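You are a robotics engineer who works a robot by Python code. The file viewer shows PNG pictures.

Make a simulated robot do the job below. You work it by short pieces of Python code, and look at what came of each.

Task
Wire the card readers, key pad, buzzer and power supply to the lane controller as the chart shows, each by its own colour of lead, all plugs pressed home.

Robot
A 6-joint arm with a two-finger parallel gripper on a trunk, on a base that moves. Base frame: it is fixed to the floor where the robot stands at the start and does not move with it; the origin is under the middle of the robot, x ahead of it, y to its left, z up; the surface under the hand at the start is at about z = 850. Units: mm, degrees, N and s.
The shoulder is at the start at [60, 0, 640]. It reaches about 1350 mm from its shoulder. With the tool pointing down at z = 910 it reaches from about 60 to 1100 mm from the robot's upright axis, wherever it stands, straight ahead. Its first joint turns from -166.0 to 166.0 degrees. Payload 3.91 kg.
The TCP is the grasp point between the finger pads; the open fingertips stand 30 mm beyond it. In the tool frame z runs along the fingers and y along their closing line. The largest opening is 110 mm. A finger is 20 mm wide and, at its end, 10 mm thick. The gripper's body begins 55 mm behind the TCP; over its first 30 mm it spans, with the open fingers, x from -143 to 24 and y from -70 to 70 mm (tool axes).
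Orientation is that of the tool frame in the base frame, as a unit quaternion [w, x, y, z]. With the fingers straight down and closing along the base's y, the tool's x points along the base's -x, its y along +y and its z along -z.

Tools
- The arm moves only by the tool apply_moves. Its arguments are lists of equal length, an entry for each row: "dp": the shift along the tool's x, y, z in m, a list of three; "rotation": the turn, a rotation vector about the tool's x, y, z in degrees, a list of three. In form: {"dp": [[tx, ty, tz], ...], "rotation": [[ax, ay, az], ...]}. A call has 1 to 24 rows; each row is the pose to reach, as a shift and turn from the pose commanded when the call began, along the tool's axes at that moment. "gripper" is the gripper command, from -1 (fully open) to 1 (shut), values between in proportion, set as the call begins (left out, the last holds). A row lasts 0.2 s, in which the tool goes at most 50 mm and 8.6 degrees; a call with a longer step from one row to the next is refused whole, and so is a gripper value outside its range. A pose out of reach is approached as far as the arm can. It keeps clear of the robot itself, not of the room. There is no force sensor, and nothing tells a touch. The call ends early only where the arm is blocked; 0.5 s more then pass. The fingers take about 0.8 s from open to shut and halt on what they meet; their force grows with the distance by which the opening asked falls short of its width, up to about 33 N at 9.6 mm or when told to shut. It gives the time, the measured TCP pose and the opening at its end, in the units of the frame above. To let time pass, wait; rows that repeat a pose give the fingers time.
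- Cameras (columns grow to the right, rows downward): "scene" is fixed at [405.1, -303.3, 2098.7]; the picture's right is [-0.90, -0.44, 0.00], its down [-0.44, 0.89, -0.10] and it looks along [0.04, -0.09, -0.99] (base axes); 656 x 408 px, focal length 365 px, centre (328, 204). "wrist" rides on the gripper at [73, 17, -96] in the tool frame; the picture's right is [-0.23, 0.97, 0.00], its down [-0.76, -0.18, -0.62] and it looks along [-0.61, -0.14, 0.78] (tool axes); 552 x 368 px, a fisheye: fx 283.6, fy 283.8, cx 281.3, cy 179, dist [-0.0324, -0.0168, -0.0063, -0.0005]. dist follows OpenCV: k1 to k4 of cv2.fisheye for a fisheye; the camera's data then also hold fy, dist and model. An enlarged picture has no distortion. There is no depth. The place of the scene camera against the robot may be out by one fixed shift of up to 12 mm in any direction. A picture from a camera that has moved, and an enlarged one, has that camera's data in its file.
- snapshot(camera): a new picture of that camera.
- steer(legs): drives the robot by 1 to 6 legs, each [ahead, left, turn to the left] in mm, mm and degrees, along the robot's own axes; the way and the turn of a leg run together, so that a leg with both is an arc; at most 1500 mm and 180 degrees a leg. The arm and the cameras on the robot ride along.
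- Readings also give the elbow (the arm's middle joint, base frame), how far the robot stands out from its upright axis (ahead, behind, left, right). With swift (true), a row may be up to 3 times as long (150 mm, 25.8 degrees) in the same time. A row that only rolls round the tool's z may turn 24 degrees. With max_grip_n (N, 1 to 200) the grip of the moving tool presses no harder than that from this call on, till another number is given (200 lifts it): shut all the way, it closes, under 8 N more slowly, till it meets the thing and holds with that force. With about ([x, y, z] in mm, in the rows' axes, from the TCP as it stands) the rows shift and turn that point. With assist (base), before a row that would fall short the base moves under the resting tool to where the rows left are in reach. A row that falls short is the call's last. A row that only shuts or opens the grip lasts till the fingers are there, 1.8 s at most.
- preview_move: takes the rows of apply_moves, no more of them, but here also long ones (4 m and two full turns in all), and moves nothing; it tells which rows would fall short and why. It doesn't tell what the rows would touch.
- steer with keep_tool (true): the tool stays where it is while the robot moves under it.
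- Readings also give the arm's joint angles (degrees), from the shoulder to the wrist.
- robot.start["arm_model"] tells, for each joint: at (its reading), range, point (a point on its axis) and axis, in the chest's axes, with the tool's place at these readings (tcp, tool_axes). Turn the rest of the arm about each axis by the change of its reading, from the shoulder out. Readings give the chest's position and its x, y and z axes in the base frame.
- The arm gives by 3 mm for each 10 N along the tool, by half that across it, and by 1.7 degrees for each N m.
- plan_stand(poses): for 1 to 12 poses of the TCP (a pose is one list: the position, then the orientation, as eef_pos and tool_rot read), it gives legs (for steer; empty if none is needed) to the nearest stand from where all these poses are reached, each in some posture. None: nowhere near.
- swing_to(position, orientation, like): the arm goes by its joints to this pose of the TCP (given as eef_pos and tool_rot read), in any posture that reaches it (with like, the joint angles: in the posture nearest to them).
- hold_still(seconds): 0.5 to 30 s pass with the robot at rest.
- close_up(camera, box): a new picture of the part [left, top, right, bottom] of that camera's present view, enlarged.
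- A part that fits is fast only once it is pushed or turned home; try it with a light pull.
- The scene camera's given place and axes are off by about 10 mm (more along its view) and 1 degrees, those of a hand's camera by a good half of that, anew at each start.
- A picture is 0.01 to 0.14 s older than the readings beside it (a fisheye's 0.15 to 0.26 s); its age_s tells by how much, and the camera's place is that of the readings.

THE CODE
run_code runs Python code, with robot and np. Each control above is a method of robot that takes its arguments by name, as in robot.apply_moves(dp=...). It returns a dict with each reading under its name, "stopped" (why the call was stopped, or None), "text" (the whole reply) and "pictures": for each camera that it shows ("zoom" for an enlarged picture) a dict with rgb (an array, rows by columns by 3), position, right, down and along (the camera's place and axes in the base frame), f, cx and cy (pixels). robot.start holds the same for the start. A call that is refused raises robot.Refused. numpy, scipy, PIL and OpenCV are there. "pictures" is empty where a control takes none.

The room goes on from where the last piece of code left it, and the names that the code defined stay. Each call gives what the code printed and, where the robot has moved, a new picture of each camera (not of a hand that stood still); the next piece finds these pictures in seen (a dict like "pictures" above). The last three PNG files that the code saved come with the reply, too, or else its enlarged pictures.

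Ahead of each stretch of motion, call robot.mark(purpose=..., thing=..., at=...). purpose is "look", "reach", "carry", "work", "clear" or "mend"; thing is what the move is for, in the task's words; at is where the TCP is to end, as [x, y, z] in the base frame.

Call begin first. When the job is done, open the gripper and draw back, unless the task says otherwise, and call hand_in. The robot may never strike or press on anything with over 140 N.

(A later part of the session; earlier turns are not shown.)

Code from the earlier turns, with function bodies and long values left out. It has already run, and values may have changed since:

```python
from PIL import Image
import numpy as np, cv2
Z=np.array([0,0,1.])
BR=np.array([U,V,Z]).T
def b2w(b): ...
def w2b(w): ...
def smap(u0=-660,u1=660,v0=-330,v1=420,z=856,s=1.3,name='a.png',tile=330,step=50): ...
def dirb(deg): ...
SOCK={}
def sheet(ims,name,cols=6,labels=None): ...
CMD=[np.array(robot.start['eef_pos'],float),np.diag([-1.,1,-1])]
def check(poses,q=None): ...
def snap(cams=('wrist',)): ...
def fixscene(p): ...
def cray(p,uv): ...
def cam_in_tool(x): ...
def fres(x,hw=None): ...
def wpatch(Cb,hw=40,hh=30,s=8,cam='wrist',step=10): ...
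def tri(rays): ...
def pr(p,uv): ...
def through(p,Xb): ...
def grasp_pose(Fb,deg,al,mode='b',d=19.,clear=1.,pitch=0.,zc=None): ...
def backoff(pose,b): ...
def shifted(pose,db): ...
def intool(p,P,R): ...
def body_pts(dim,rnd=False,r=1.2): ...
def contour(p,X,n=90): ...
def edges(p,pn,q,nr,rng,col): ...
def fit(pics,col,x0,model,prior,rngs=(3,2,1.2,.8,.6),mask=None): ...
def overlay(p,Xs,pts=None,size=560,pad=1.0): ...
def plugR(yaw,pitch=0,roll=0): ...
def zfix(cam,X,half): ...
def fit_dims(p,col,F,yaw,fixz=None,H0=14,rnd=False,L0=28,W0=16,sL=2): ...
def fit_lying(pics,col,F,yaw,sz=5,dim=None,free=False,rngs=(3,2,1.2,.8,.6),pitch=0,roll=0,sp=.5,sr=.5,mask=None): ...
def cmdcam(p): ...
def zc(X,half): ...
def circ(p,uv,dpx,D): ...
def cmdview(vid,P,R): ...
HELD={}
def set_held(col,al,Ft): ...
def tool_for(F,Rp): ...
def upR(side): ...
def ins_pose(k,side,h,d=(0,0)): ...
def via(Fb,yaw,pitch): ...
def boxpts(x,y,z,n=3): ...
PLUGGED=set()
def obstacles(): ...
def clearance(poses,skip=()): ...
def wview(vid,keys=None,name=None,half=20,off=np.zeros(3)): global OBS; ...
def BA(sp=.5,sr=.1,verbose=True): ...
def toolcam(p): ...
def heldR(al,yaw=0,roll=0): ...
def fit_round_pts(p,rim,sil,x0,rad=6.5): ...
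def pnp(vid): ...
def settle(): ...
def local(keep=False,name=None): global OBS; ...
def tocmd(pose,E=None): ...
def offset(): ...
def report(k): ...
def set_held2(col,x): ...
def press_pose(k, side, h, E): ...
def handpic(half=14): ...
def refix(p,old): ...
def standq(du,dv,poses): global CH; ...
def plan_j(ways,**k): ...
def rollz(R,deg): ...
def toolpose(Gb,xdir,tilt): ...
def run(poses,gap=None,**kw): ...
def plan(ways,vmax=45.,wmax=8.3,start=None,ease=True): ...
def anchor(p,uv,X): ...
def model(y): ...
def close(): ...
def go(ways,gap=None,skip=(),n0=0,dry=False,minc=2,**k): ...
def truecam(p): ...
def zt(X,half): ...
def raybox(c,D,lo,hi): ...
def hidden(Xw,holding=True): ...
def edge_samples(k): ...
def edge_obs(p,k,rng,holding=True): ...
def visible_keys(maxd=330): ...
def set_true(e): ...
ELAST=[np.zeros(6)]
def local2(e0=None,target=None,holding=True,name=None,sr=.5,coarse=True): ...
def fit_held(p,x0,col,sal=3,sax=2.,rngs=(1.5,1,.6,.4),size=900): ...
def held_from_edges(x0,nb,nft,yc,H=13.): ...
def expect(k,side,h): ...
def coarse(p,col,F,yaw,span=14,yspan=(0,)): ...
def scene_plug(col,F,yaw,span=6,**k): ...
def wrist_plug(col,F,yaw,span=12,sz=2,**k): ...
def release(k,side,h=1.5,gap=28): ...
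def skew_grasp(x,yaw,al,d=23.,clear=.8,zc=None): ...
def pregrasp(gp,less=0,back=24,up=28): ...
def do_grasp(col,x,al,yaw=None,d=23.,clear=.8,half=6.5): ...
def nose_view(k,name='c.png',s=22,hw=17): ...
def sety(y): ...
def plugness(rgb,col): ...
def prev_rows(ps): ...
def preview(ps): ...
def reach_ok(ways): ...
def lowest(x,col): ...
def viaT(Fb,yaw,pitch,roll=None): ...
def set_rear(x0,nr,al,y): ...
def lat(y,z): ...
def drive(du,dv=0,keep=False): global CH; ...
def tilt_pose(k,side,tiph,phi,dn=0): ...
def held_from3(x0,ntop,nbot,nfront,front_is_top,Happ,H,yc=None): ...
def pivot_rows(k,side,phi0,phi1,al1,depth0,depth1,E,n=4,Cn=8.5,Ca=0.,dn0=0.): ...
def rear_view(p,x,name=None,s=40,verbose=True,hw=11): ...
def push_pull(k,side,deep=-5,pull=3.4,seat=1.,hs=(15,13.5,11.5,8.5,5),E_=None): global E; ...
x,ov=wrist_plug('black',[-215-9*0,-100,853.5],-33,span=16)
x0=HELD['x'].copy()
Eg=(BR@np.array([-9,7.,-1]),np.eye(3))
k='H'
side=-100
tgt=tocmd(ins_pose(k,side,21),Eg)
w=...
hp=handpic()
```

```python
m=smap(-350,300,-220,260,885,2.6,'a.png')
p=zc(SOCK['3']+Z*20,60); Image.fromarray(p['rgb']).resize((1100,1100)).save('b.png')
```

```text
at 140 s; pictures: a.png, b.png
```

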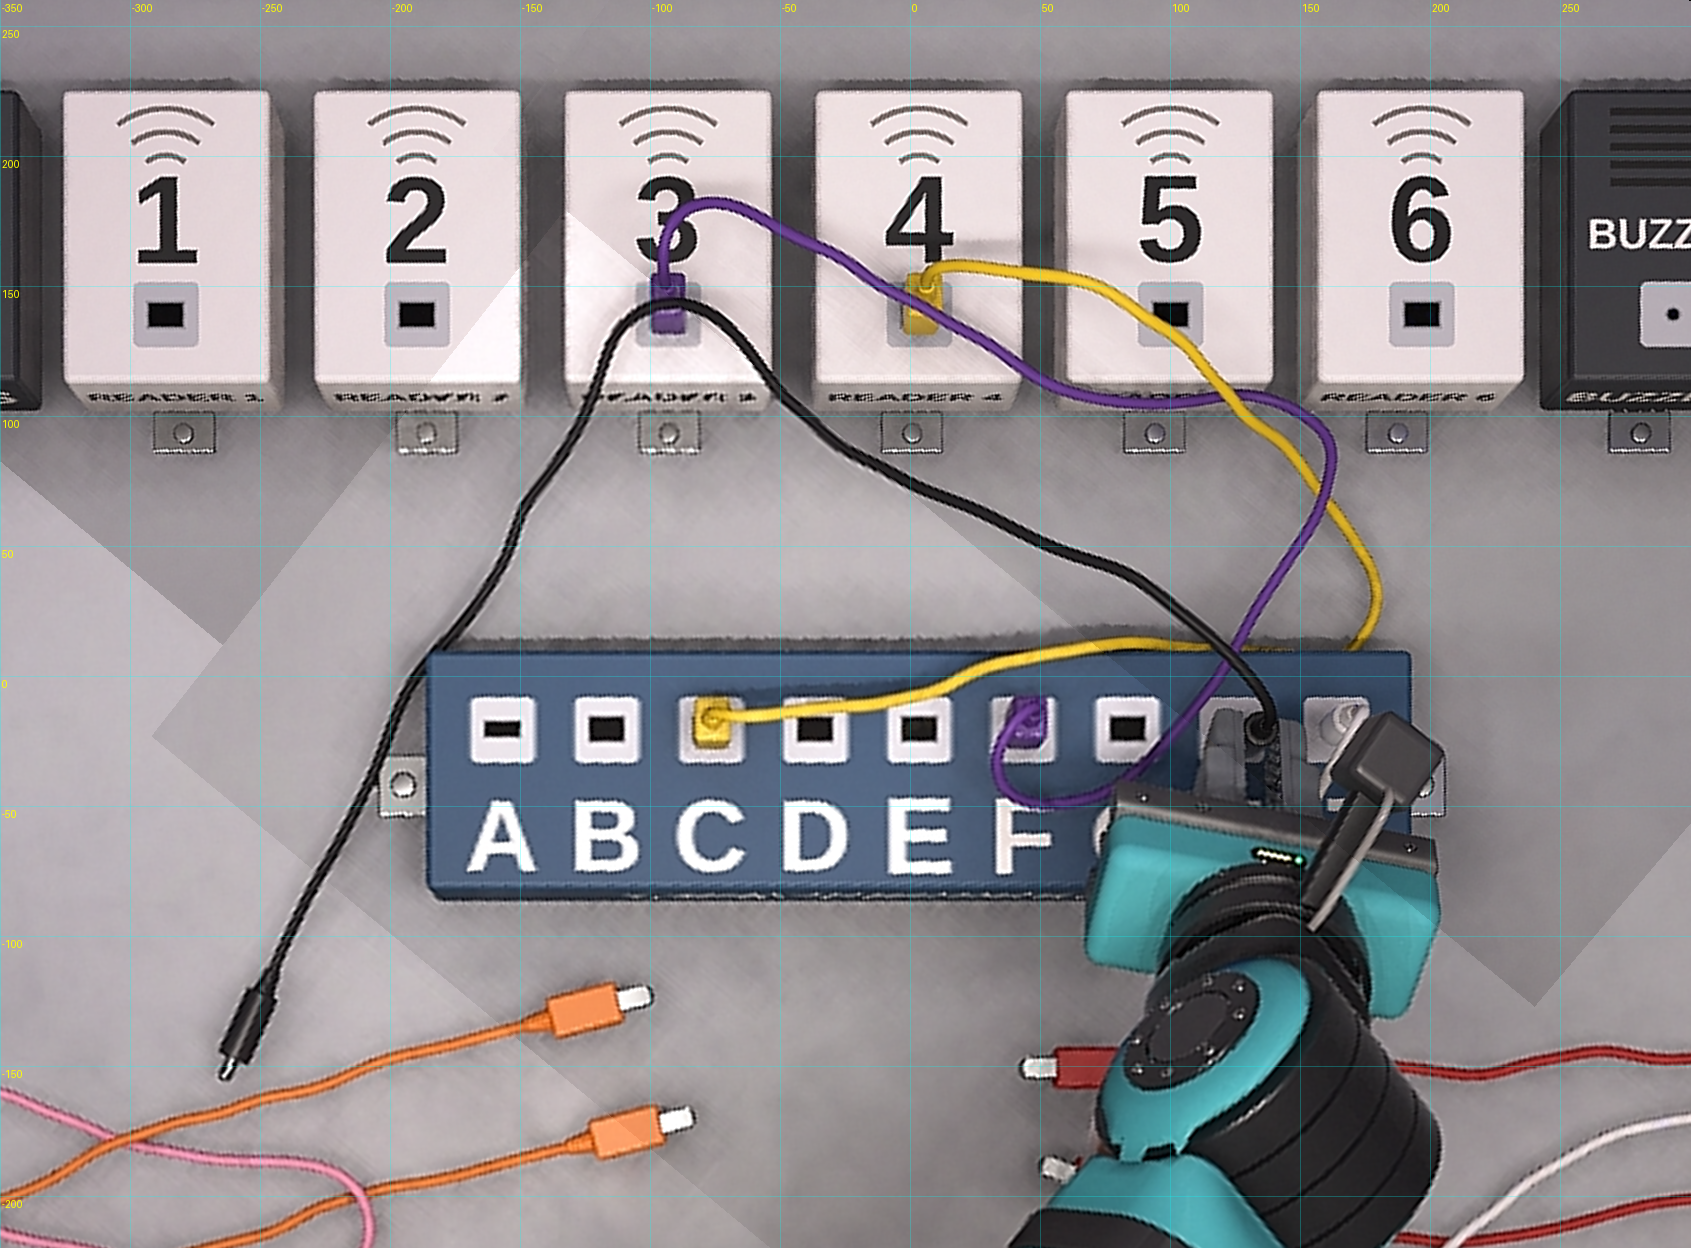

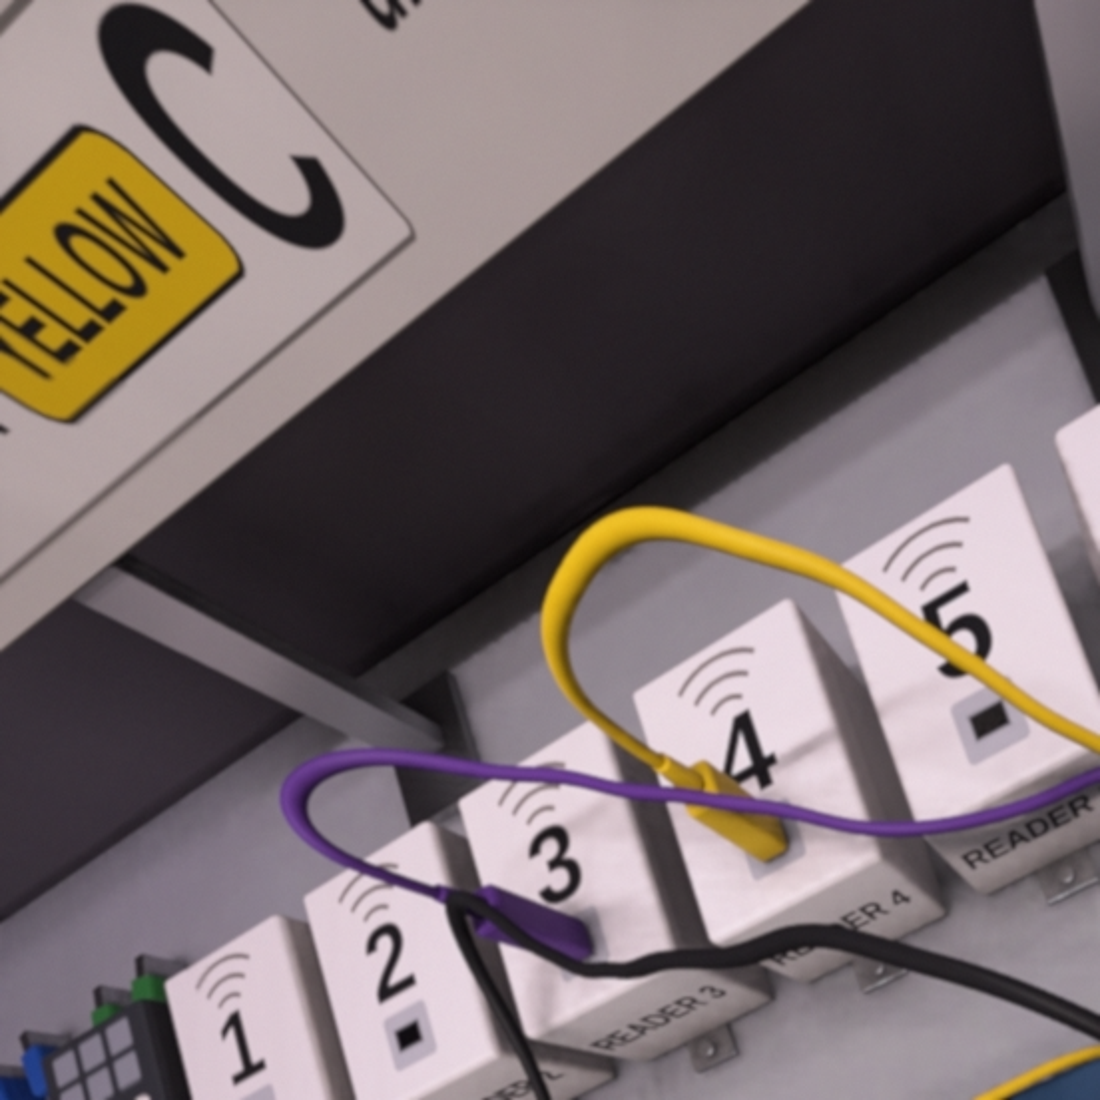

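```python
held_from_edges(x0,-6.95,9.68,0.1); set_true(ELAST[0]); E=offset()
robot.mark(purpose='work',thing='press black plug into port H',at=[float(v) for v in tocmd(ins_pose(k,side,0),E)[0]])
run([tocmd(ins_pose(k,side,18),E),tocmd(ins_pose(k,side,16),E)]); settle()
local2(target=k,name='a.png'); report(k); nose_view(k)
```

```text
rear n -0.45 front n 0.03 alpha 41.08 F [-9.65 -0.3  43.53]
t 140.6 tcp [121.19 -44.78 944.6 ] err [-4.14 -3.48 -0.1 ] rot [-0.39  0.43 -0.09] gap 11.5 q [60.3, -0.4, 0.0, 109.0, 28.8, 36.9, 135.4] 
t 141.1 tcp [121.24 -44.65 944.7 ] err [-4.09 -3.34 -0.  ] rot [-0.39  0.43 -0.09] gap 11.5 q [60.3, -0.4, 0.0, 108.9, 28.7, 37.0, 135.5] 
true-cmd [-5.85 -0.3  -2.41] rot [-0.15  0.91 -0.15] holes ['D', 'E'] edges {'B': (12, 0.16), 'C': (15, 0.14), 'D': (30, 0.2), 'E': (38, 0.19), 'F': (19, 0.04), 'G': (10, 0.1), 'H': (2, 0.01), 'J': (20, 0.08), '4': (15, 0.07)} sd [0.05 0.06 0.19]
F-sock [-0.24  0.24 15.54] tip-sock [-0.27  0.23  2.04] tilt [-0.1  -0.04] n -99.9
at 145 s; pictures: scene, wrist, a.png, c.png
```

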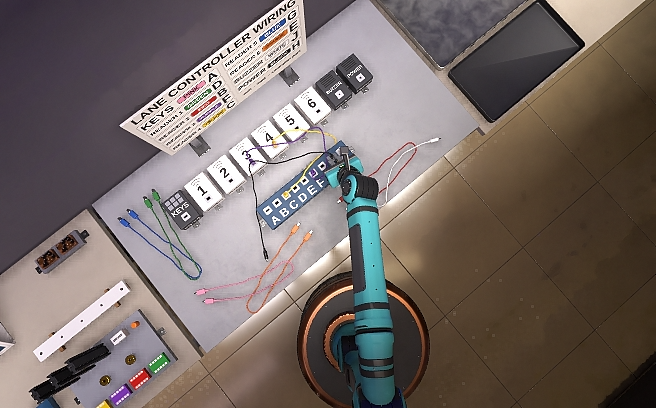

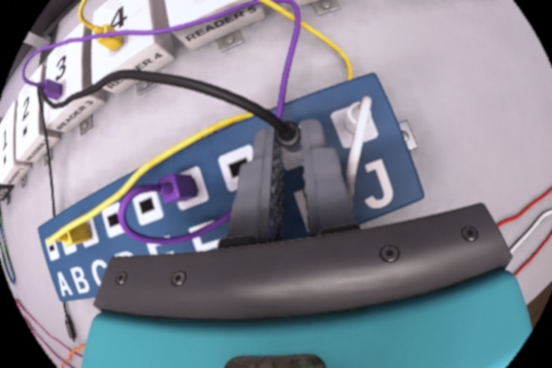

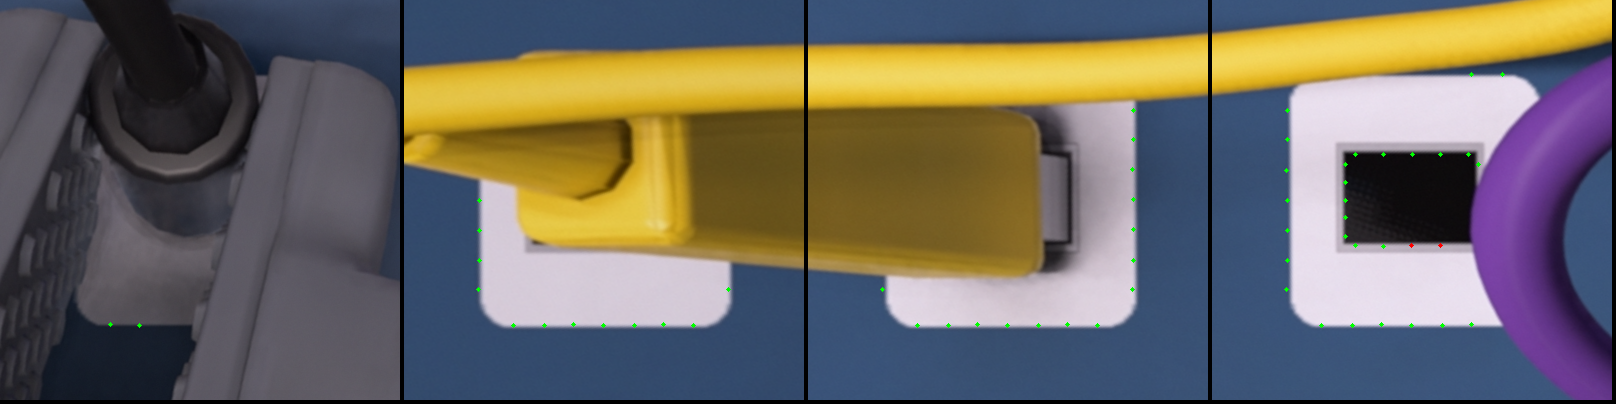

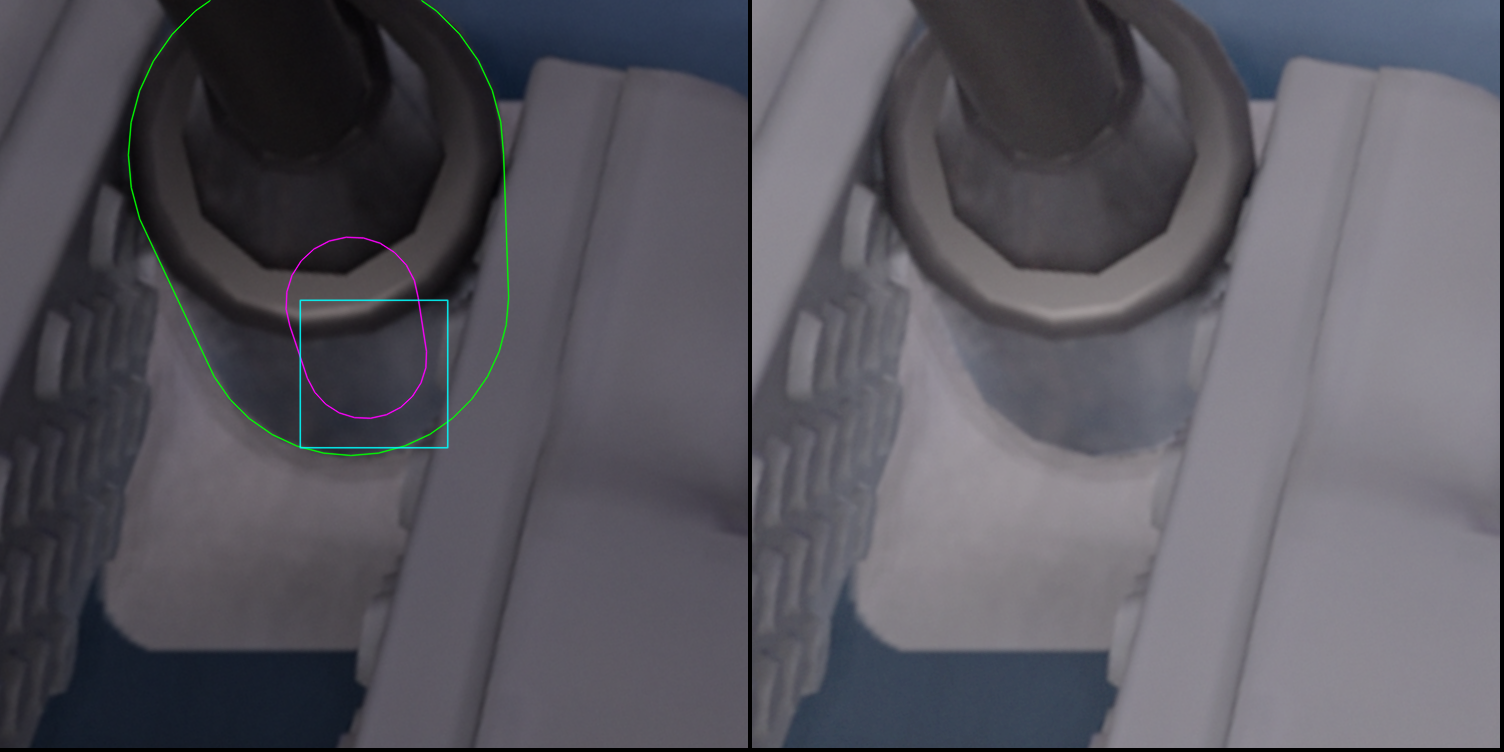

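```python
h=push_pull(k,side)
hp=handpic(); im=rear_view(hp,x0,'b.png',s=30,verbose=False)
```

```text
t 150.9 tcp [122.91 -45.44 931.8 ] err [-2.55 -3.87 -0.74] rot [-0.18  0.57  0.01] gap 11.5 q [60.3, -0.1, 0.0, 110.1, 29.8, 35.6, 134.2] 
t 151.4 tcp [122.86 -45.34 931.8 ] err [-2.59 -3.78 -0.74] rot [-0.39  0.48 -0.16] gap 11.5 q [60.3, -0.1, 0.0, 110.1, 29.6, 35.6, 134.3] 
true-cmd [-5.87 -0.23 -4.03] rot [-0.2   0.89 -0.06] holes ['E'] edges {'B': (10, 0.11), 'C': (15, 0.06), 'D': (31, 0.17), 'E': (39, 0.19), 'F': (19, 0.04), 'G': (23, 0.1), 'H': (2, 0.02), 'J': (17, 0.05), '4': (15, 0.08)} sd [0.05 0.05 0.15]
F-sock [-0.02  0.06  1.78] tip-sock [ -0.02   0.05 -11.72] tilt [ 0.01 -0.05] n -99.9
seat height 1.78, pull stretch 1.62 mm
at 151 s; pictures: scene, wrist, b.png
```

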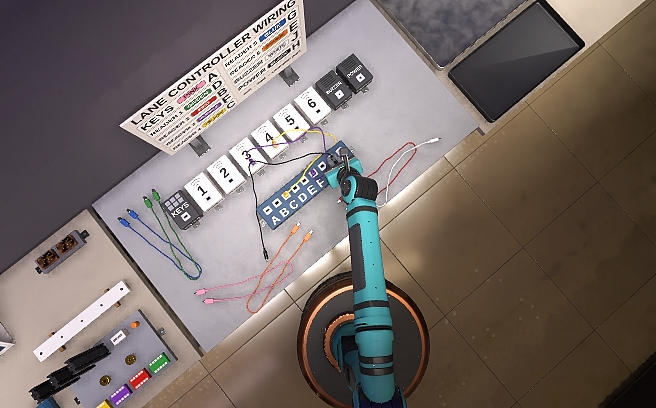

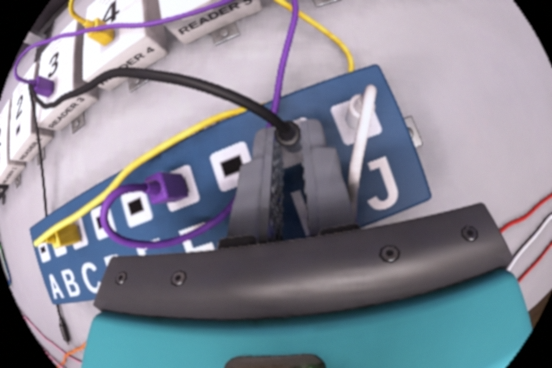

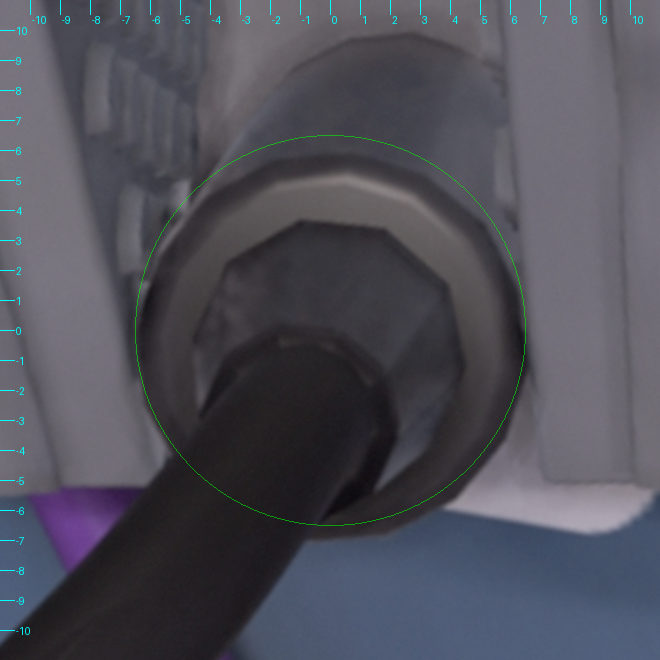

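```python
PLUGGED.add('H')
xs,ov=scene_plug('black',[-252,-140],-113,span=12)
sheet(ov,'a.png')
st=press_pose(k,side,1.5,E)
for hy in (-88,-82,-75,-68):
  for al in (42,45):
    gp=skew_grasp([xs[0]+14,xs[1]-5,853,xs[3]],hy,al,23,.8,847)
    print('--- hand yaw',hy,'al',al)
    ps=plan([backoff(st,50),toolpose([-60,-90,1030],95,0),pregrasp(gp,less=4),gp]); check(ps); preview(ps); clearance([gp])
```

```text
coarse 0.64 [-264.  -144.   852.5] -108
black [-266.12 -144.8   852.5  -114.63    0.02   -0.     28.     13.     13.  ] [83] 77 0.05 sd [0.08 0.08 0.05 0.28 0.49 0.5 ]
--- hand yaw -88 al 42
qmin [ 24.  -5.   0.  93.  -3.  37. 134.   0.] qmax [ 62.  12.   0. 110.  29. 113. 179.   0.] maxstep [4. 3. 0. 3. 8. 9. 6. 0.]
would fall short: row 10, 11, 12, 13, 14, 15 (row 10: the arm would meet the robot's body; short by 7.0 mm and 1.0 degrees; no clear posture reaches the last pose from here; it does with the base 450.0 mm ahead and 0.0 to the left; it does with the tool turned by [5.0, -25.0, -16.0] degrees about the base axes; with assist the robot looks for a place from which the rows are in reach)
clear [(2.2, ('finger', 'table'), 0), (5.1, ('body', 'ctrl'), 0)]
--- hand yaw -88 al 45
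qmin [ 24.  -5.   0.  93.  -3.  37. 134.   0.] qmax [ 62.  11.   0. 110.  29. 110. 179.   0.] maxstep [4. 3. 0. 3. 8. 9. 6. 0.]
would fall short: row 11, 12, 13, 14, 15 (row 11: the arm would meet the robot's body; short by 41.0 mm and 6.0 degrees; no clear posture reaches the last pose from here; it does with the base 212.0 mm ahead and 212.0 to the left; it does with the tool turned by [6.0, -25.0, -15.0] degrees about the base axes; with assist the robot looks for a place from which the rows are in reach)
clear [(2.2, ('finger', 'table'), 0), (8.8, ('body', 'ctrl'), 0)]
--- hand yaw -82 al 42
qmin [ 22.  -5.   0.  93.  -5.  37. 134.   0.] qmax [ 61.  12.   0. 110.  29. 112. 174.   0.] maxstep [5. 3. 0. 3. 8. 9. 6. 0.]
would fall short: row 11, 12, 13, 14, 15 (row 11: the arm would meet the robot's body; short by 44.0 mm and 7.0 degrees; no clear posture reaches the last pose from here; it does with the base 212.0 mm ahead and 212.0 to the left; it does with the tool turned by [-20.0, -17.0, 16.0] degrees about the base axes; with assist the robot looks for a place from which the rows are in reach)
clear [(2.2, ('finger', 'table'), 0), (5.1, ('body', 'ctrl'), 0)]
--- hand yaw -82 al 45
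qmin [ 22.  -5.   0.  93.  -5.  37. 134.   0.] qmax [ 62.  11.   0. 110.  29. 110. 174.   0.] maxstep [5. 3. 0. 3. 8. 9. 6. 0.]
would fall short: row 11, 12, 13, 14, 15 (row 11: the arm would meet the robot's body; short by 33.0 mm and 5.0 degrees; no clear posture reaches the last pose from here; it does with the base 212.0 mm ahead and 212.0 to the left; it does with the tool turned by [8.0, -24.0, -15.0] degrees about the base axes; with assist the robot looks for a place from which the rows are in reach)
clear [(2.2, ('finger', 'table'), 0), (8.8, ('body', 'ctrl'), 0)]
--- hand yaw -75 al 42
qmin [ 20.  -5.   0.  93.  -9.  37. 134.   0.] qmax [ 61.  12.   0. 110.  29. 112. 169.   0.] maxstep [5. 3. 0. 3. 8. 9. 7. 0.]
would fall short: row 11, 12, 13, 14, 15 (row 11: the arm would meet the robot's body; short by 33.0 mm and 6.0 degrees; no clear posture reaches the last pose from here; it does with the base 141.0 mm ahead and 141.0 to the left; it does with the tool turned by [-2.0, -15.0, 0.0] degrees about the base axes; with assist the robot looks for a place from which the rows are in reach)
clear [(2.2, ('finger', 'table'), 0), (11.0, ('body', 'ctrl'), 0)]
--- hand yaw -75 al 45
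qmin [ 20.  -5.   0.  93.  -8.  37. 134.   0.] qmax [ 61.  11.   0. 110.  29. 109. 169.   0.] maxstep [5. 3. 0. 3. 8. 9. 7. 0.]
would fall short: row 11, 12, 13, 14, 15 (row 11: the arm would meet the robot's body; short by 20.0 mm and 3.0 degrees; no clear posture reaches the last pose from here; it does with the base 141.0 mm ahead and 141.0 to the left; it does with the tool turned by [-2.0, -15.0, 0.0] degrees about the base axes; with assist the robot looks for a place from which the rows are in reach)
clear [(2.2, ('finger', 'table'), 0), (12.6, ('body', 'ctrl'), 0)]
--- hand yaw -68 al 42
qmin [ 18.  -5.   0.  93. -13.  37. 134.   0.] qmax [ 61.  11.   0. 110.  29. 111. 164.   0.] maxstep [5. 3. 0. 3. 8. 9. 7. 0.]
would fall short: row 11, 12, 13, 14, 15 (row 11: the arm would meet the robot's body; short by 19.0 mm and 3.0 degrees; no clear posture reaches the last pose from here; it does with the base 141.0 mm ahead and 141.0 to the left; it does with the tool turned by [-1.0, -15.0, 0.0] degrees about the base axes; with assist the robot looks for a place from which the rows are in reach)
clear [(2.2, ('finger', 'table'), 0), (21.8, ('body', 'ctrl'), 0)]
--- hand yaw -68 al 45
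qmin [ 19.  -5.   0.  93. -12.  37. 134.   0.] qmax [ 61.  10.   0. 110.  29. 108. 164.   0.] maxstep [5. 3. 0. 3. 8. 9. 7. 0.]
would fall short: row 12, 13, 14, 15 (row 12: the arm would meet the robot's body; short by 43.0 mm and 7.0 degrees; no clear posture reaches the last pose from here; it does with the base 141.0 mm ahead and 141.0 to the left; it does with the tool turned by [-1.0, -15.0, 0.0] degrees about the base axes; with assist the robot looks for a place from which the rows are in reach)
clear [(2.2, ('finger', 'table'), 0), (22.1, ('body', 'ctrl'), 0)]
at 151 s; pictures: scene, wrist, a.png
```

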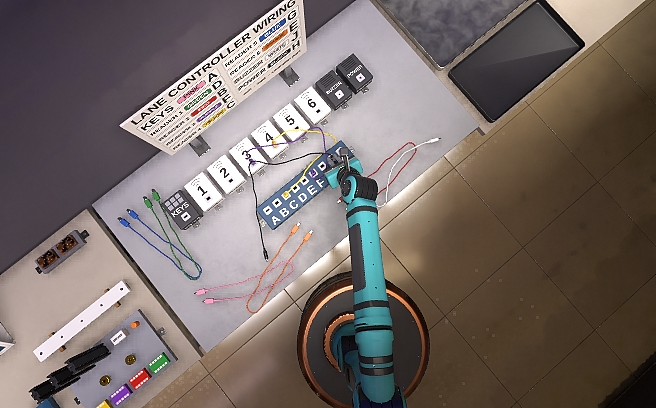

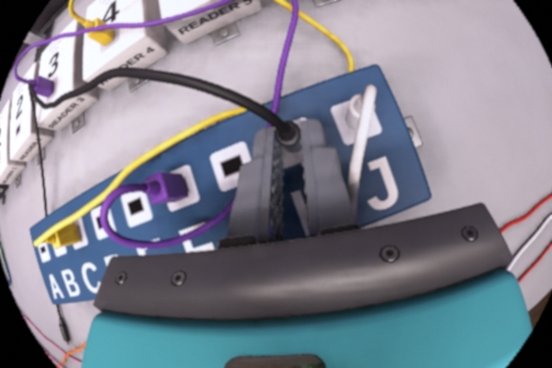

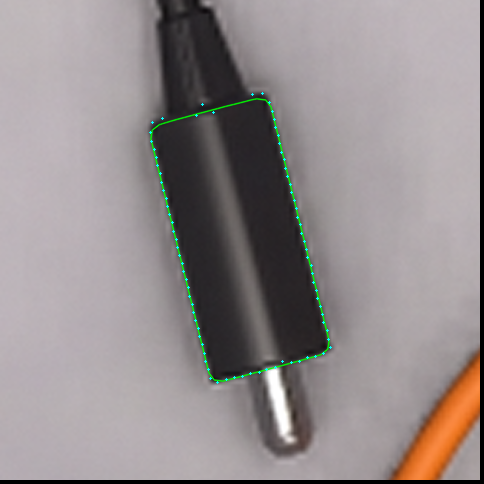

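```python
def cage_pose(Cb,yaw,al,clear=1.2,zc=847.,back=None):
    """pads' section at the plug's axis height centred on Cb (bench u,v)"""
    t=np.radians(90-al); hgt=6.5-clear; off=(hgt/np.tan(t)-hgt*np.tan(t))/2 if back is None else back
    return grasp_pose(Cb,yaw,al,d=off,clear=clear,zc=zc)
cen=np.array([xs[0]+14,xs[1]-4])-14*np.array([np.cos(np.radians(xs[3])),np.sin(np.radians(xs[3]))])
c1=cage_pose(cen,-74,58); c2=cage_pose(cen,-48,43,back=6)
pg=pregrasp(c1,back=12,up=30)
w=[backoff(st,55),toolpose([-40,-85,1010],92,-5),toolpose([-225,-105,935],104,28),pg]
ps=plan(w+[c1]); Q=check(ps); preview(ps); clearance(ps[2:]); print(Q[-1])
ps=plan(w+[c1,c2]); Q=check(ps); preview(ps); clearance(ps[-6:]); print(Q[-1])
```

```text
qmin [ 21.  -5.   0.  95.  -7.  37. 134.   0.] qmax [ 62.   6.   0. 110.  29. 103. 168.   0.] maxstep [5. 3. 0. 5. 8. 9. 7. 0.]
would fall short: row 11, 12 (row 11: the arm would meet the robot's body; short by 20.0 mm and 3.0 degrees; another posture of the arm reaches the last pose; with assist the robot looks for a place from which the rows are in reach)
clear [(2.6, ('finger', 'table'), 11)]
[ 20.81   5.35   0.   107.83  -6.78  98.12 168.17   0.  ]
qmin [ 14.  -5.   0.  95. -23.  37. 134.   0.] qmax [ 62.   9.   0. 110.  29. 105. 168.   0.] maxstep [5. 3. 0. 4. 8. 9. 7. 0.]
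would fall short: row 11, 12, 13 (row 11: the arm would meet the robot's body; short by 12.0 mm and 2.0 degrees; another posture of the arm reaches the last pose; with assist the robot looks for a place from which the rows are in reach)
clear [(2.0, ('finger', 'table'), 2)]
[ 13.61   8.67   0.   107.86 -23.29 104.65 151.06   0.  ]
at 151 s; pictures: scene, wrist
```

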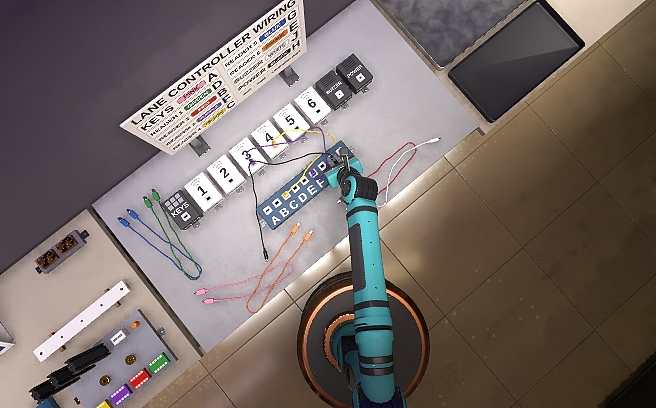

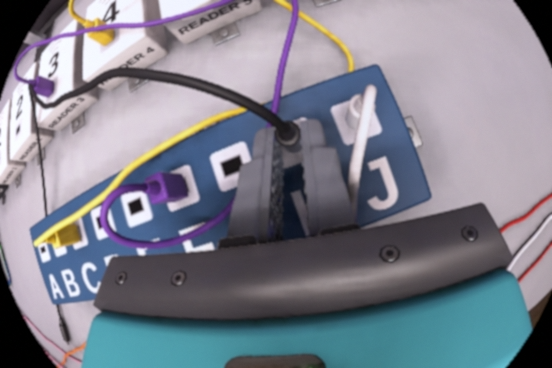

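```python
c1=cage_pose(cen,-75,65); cm=cage_pose(cen,-57,58); c2=cage_pose(cen,-38,42,back=6)
pg=pregrasp(c1,less=3,back=10,up=30)
w=[backoff(st,55),toolpose([-40,-85,1010],92,-10),toolpose([-222,-108,935],104,16),pg]
ps=plan(w)+plan([c1],start=pg,vmax=17)+plan([cm,c2],start=c1,wmax=6); Q=check(ps); print(preview(ps)); clearance(ps[2:]); print(Q[-13:,5:7].round())
```

```text
qmin [ 11.  -5.   0.  98. -29.  37. 134.   0.] qmax [ 62.   7.   0. 110.  29. 102. 169.   0.] maxstep [5. 3. 0. 3. 8. 9. 7. 0.]
True
clear [(2.5, ('finger', 'table'), 20)]
[[ 93. 168.]
 [ 93. 168.]
 [ 92. 168.]
 [ 92. 169.]
 [ 93. 166.]
 [ 94. 162.]
 [ 95. 159.]
 [ 96. 156.]
 [ 97. 153.]
 [ 98. 150.]
 [100. 148.]
 [101. 146.]
 [102. 145.]]
at 151 s; pictures: scene, wrist
```

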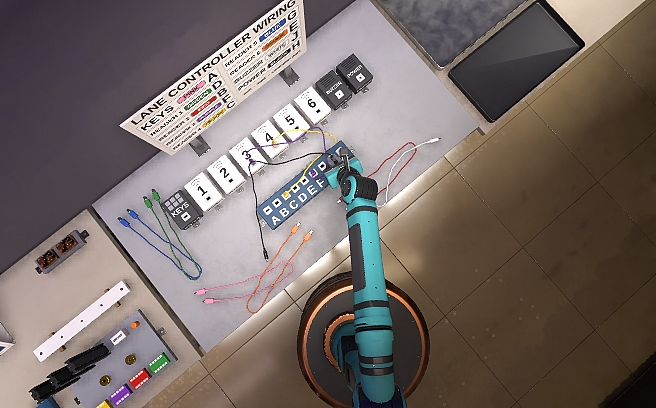

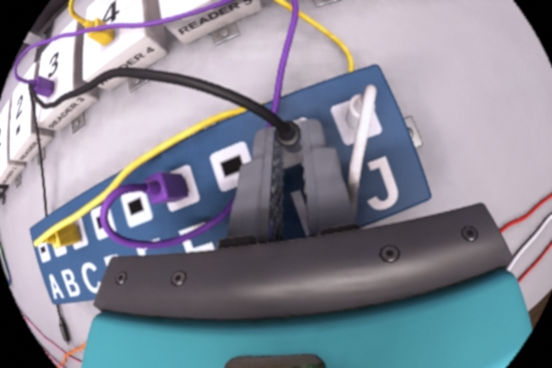

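```python
release('H',side,1.5,gap=23)
robot.mark(purpose='reach',thing='black lead, second plug',at=[float(v) for v in c1[0]])
w=[backoff(tuple(CMD),60),toolpose([50,-95,1000],88,-25),toolpose([-90,-100,1000],95,-5),toolpose([-222,-108,935],104,16),pg]
go(w,n0=2); settle()
x,ov=wrist_plug('black',[xs[0]+14,xs[1]-4,853.],xs[3],span=16)
sheet(ov,'a.png')
```

```text
t 152.6 tcp [121.38 -45.46 931.1 ] err [-4.07 -3.89  0.46] rot [-0.31  0.4   0.09] gap 22.4 q [60.3, -0.1, 0.0, 110.3, 29.7, 35.3, 134.1] 
qmin [ 21.  -6.   0. 100.  -5.  37. 134.   0.] qmax [ 62.   2.   0. 110.  29.  93. 168.   0.] maxstep [5. 3. 0. 3. 6. 9. 5. 0.]
clear []
rows 13
t 155.7 tcp [-253.04 -123.72  912.1 ] err [-2.39 -3.94  1.96] rot [-0.38  0.42 -0.27] gap 22.4 q [21.3, 1.2, 0.0, 107.0, -4.2, 93.5, 168.2] 
t 156.2 tcp [-252.99 -123.59  912.  ] err [-2.34 -3.81  1.86] rot [-0.41  0.53 -0.29] gap 22.4 q [21.4, 1.2, 0.0, 107.0, -4.1, 93.5, 168.2] 
coarse 0.34 [-250.12 -146.8   853.  ] -114.62961445401965
black [-249.96 -149.22  850.78 -114.86   -0.24   -0.01   28.     13.     13.  ] [67] 61 0.06 sd [0.13 0.87 0.75 0.45 0.49 0.5 ]
at 156 s; pictures: scene, wrist, a.png
```

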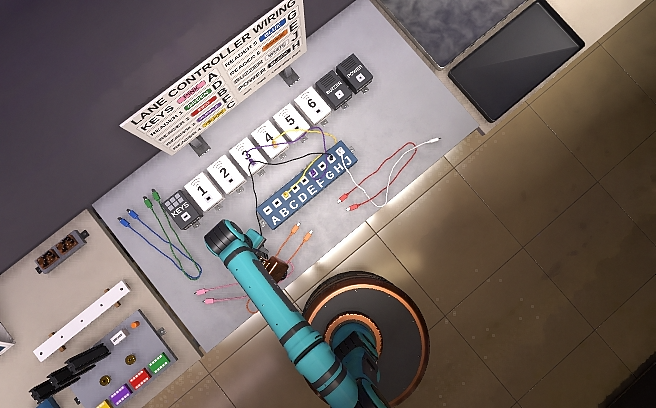

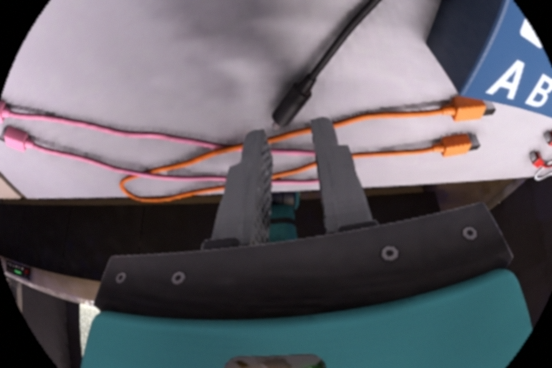

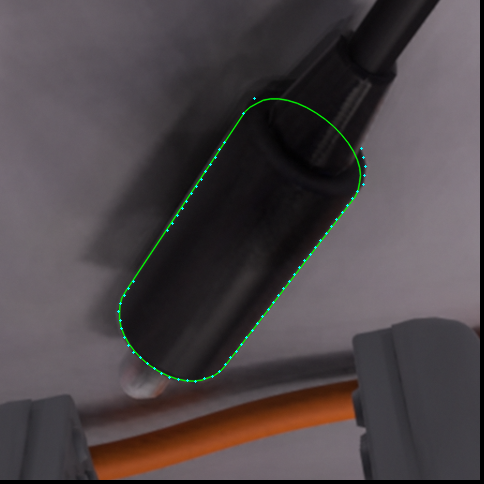

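```python
x,ov=wrist_plug('black',[x[0],x[1]+2,853.],x[3],span=4,sz=.2)
cen=x[:2]-15*np.array([np.cos(np.radians(x[3])),np.sin(np.radians(x[3]))])
c1=cage_pose(cen,-75,65,clear=1.5); cm=cage_pose(cen+[-6,5],-57,58,clear=1.8); c2=cage_pose(cen+[-13,10],-38,42,clear=1.5,back=6)
p1=plan([shifted(c1,[0,1,14]),c1],vmax=14,wmax=3); p2=plan([cm,c2],start=c1,wmax=6)
check(p1+p2); assert preview(p1+p2); clearance(p1+p2)
run(p1,gap=44); 
run([c1],gap=17)
snap(); p=zc(b2w([*cen,853]),36); Image.fromarray(p['rgb']).resize((900,900)).save('a.png')
```

```text
coarse 0.34 [-249.96 -145.22  853.  ] -114.85500164045943
black [-250.23 -146.72  852.92 -114.92   -0.34   -0.02   28.     13.     13.  ] [67] 64 0.12 sd [0.11 0.27 0.2  0.51 0.49 0.5 ]
qmin [ 11.   2.   0. 107. -28.  92. 145.   0.] qmax [ 22.   9.   0. 109.  -5. 103. 168.   0.] maxstep [2. 1. 0. 1. 3. 2. 4. 0.]
clear [(2.9, ('finger', 'table'), 12)]
t 157.5 tcp [-249.51 -129.92  883.1 ] err [-3.58 -4.35  3.18] rot [-0.36  0.58 -0.13] gap 43.4 q [21.5, 2.4, 0.0, 109.3, -4.8, 92.9, 168.3] 
t 158.0 tcp [-249.85 -129.64  882.9 ] err [-3.93 -4.07  2.98] rot [-0.36  0.58 -0.13] gap 16.9 q [21.5, 2.4, 0.0, 109.3, -4.8, 92.9, 168.3]
at 158 s; pictures: scene, wrist, a.png
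```

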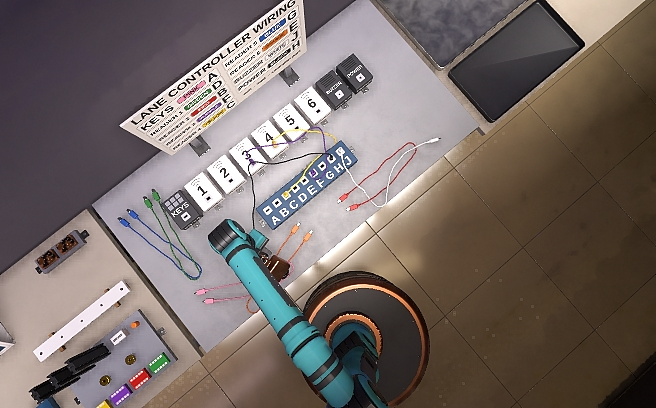

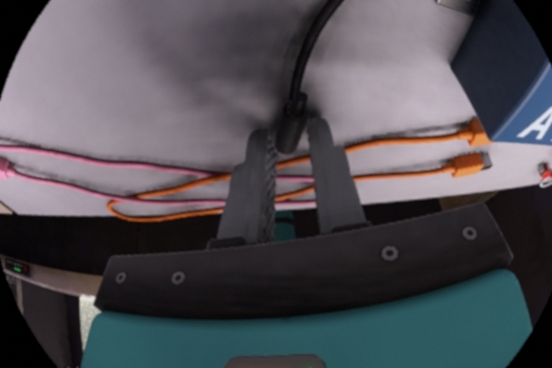

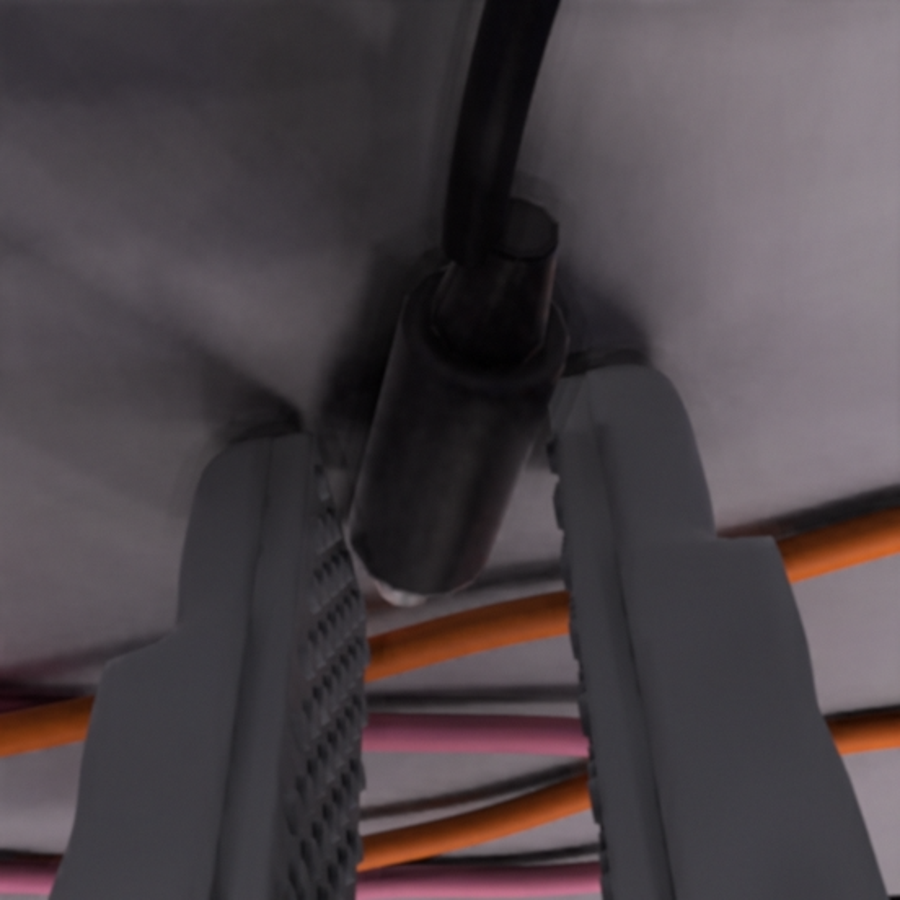

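```python
run(p2); settle()
Fg=cen+[-13,10]+15*np.array([np.cos(np.radians(-48)),np.sin(np.radians(-48))])
p=zc(b2w([*(cen+[-13,10]),853]),30); Image.fromarray(p['rgb']).resize((900,900)).save('b.png')
x,ov=wrist_plug('black',[*Fg,853.],-48,span=8,sz=.3,sp=2)
sheet(ov,'a.png')
```

```text
t 160.4 tcp [-279.19 -113.49  879.  ] err [-5.26 -3.68  2.99] rot [-0.47  0.35 -0.19] gap 16.9 q [10.2, 8.1, 0.0, 108.1, -27.7, 103.2, 145.1] 
t 161.0 tcp [-279.13 -113.36  878.8 ] err [-5.2  -3.55  2.79] rot [-0.47  0.35 -0.19] gap 16.9 q [10.2, 8.2, 0.0, 108.1, -27.7, 103.2, 145.1] 
coarse 0.41 [-248.87 -134.26  853.  ] -48
black [-253.04 -130.38  853.6   -54.24   -3.23    0.     28.     13.     13.  ] [76] 73 0.05 sd [0.6  0.63 0.15 0.38 0.47 0.5 ]
at 161 s; pictures: scene, wrist, b.png, a.png
```

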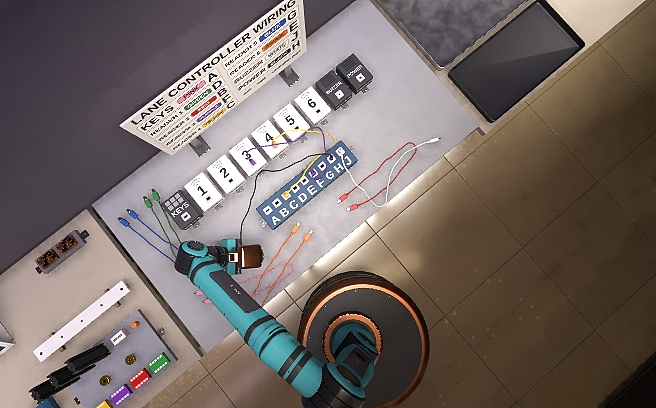

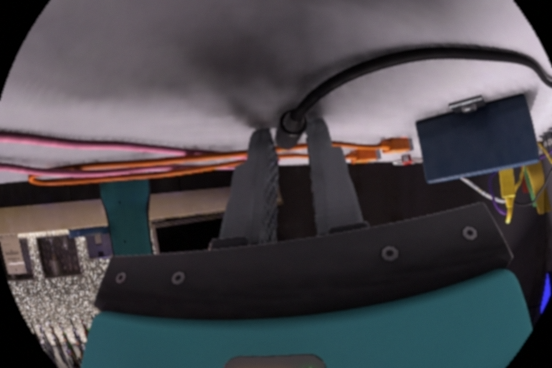

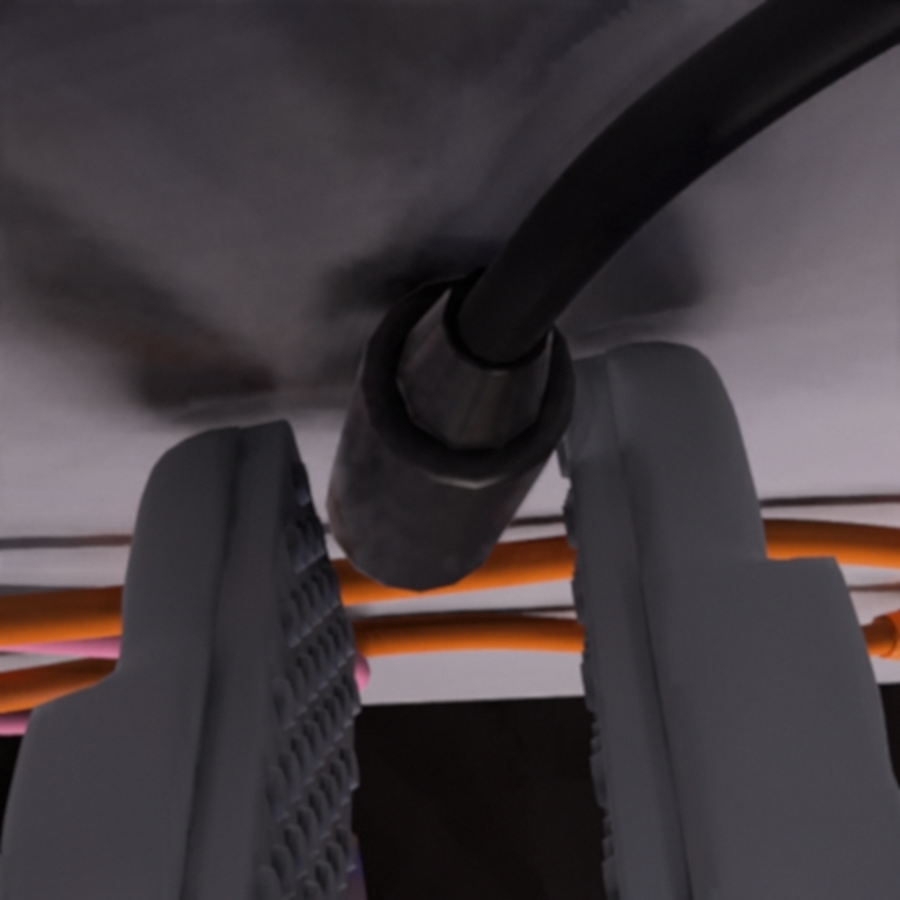

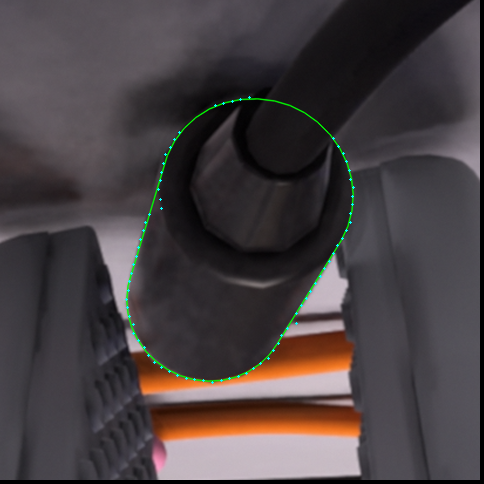

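```python
gp=skew_grasp(x,-46,42,23.5,1.0,847)
ps=plan([gp],vmax=6,wmax=4); check(ps); assert preview(ps); clearance(ps)
run(ps,gap=24); settle()
p=zc(b2w(x[:3])-14*dirb(x[3]),30); Image.fromarray(p['rgb']).resize((900,900)).save('b.png')
x,ov=wrist_plug('black',x[:3],x[3]-3,span=8,sz=.3,sp=2)
sheet(ov,'a.png')
cor=w2b(CMD[0]+CMD[1]@[10,0,30]); print('d',(x[:2]-cor[:2])@(dirb(-46)@BR)[:2],'lat',(x[:2]-cor[:2])@(dirb(44)@BR)[:2])
```

```text
qmin [ 11.   9.   0. 105. -28. 103. 146.   0.] qmax [ 12.  11.   0. 108. -24. 106. 151.   0.] maxstep [1. 1. 0. 1. 1. 1. 2. 0.]
clear [(2.4, ('finger', 'table'), 3)]
t 162.2 tcp [-280.66 -103.09  878.4 ] err [-2.66 -2.68  2.89] rot [-0.46  0.35 -0.01] gap 23.7 q [11.6, 10.1, 0.0, 105.7, -23.6, 106.2, 150.4] 
t 162.7 tcp [-281.05 -102.94  878.1 ] err [-3.05 -2.53  2.59] rot [-0.46  0.35 -0.01] gap 23.7 q [11.6, 10.1, 0.0, 105.7, -23.5, 106.2, 150.4] 
coarse 0.43 [-259.04 -124.38  853.6 ] -57.23759922536636
black [-263.49 -128.83  853.36  -70.09    3.05    0.01   28.     13.     13.  ] [61] 45 0.11 sd [0.72 1.25 0.22 1.02 0.59 0.5 ]
d 14.917217007131864 lat -9.30681973449514
at 163 s; pictures: scene, wrist, b.png, a.png
```

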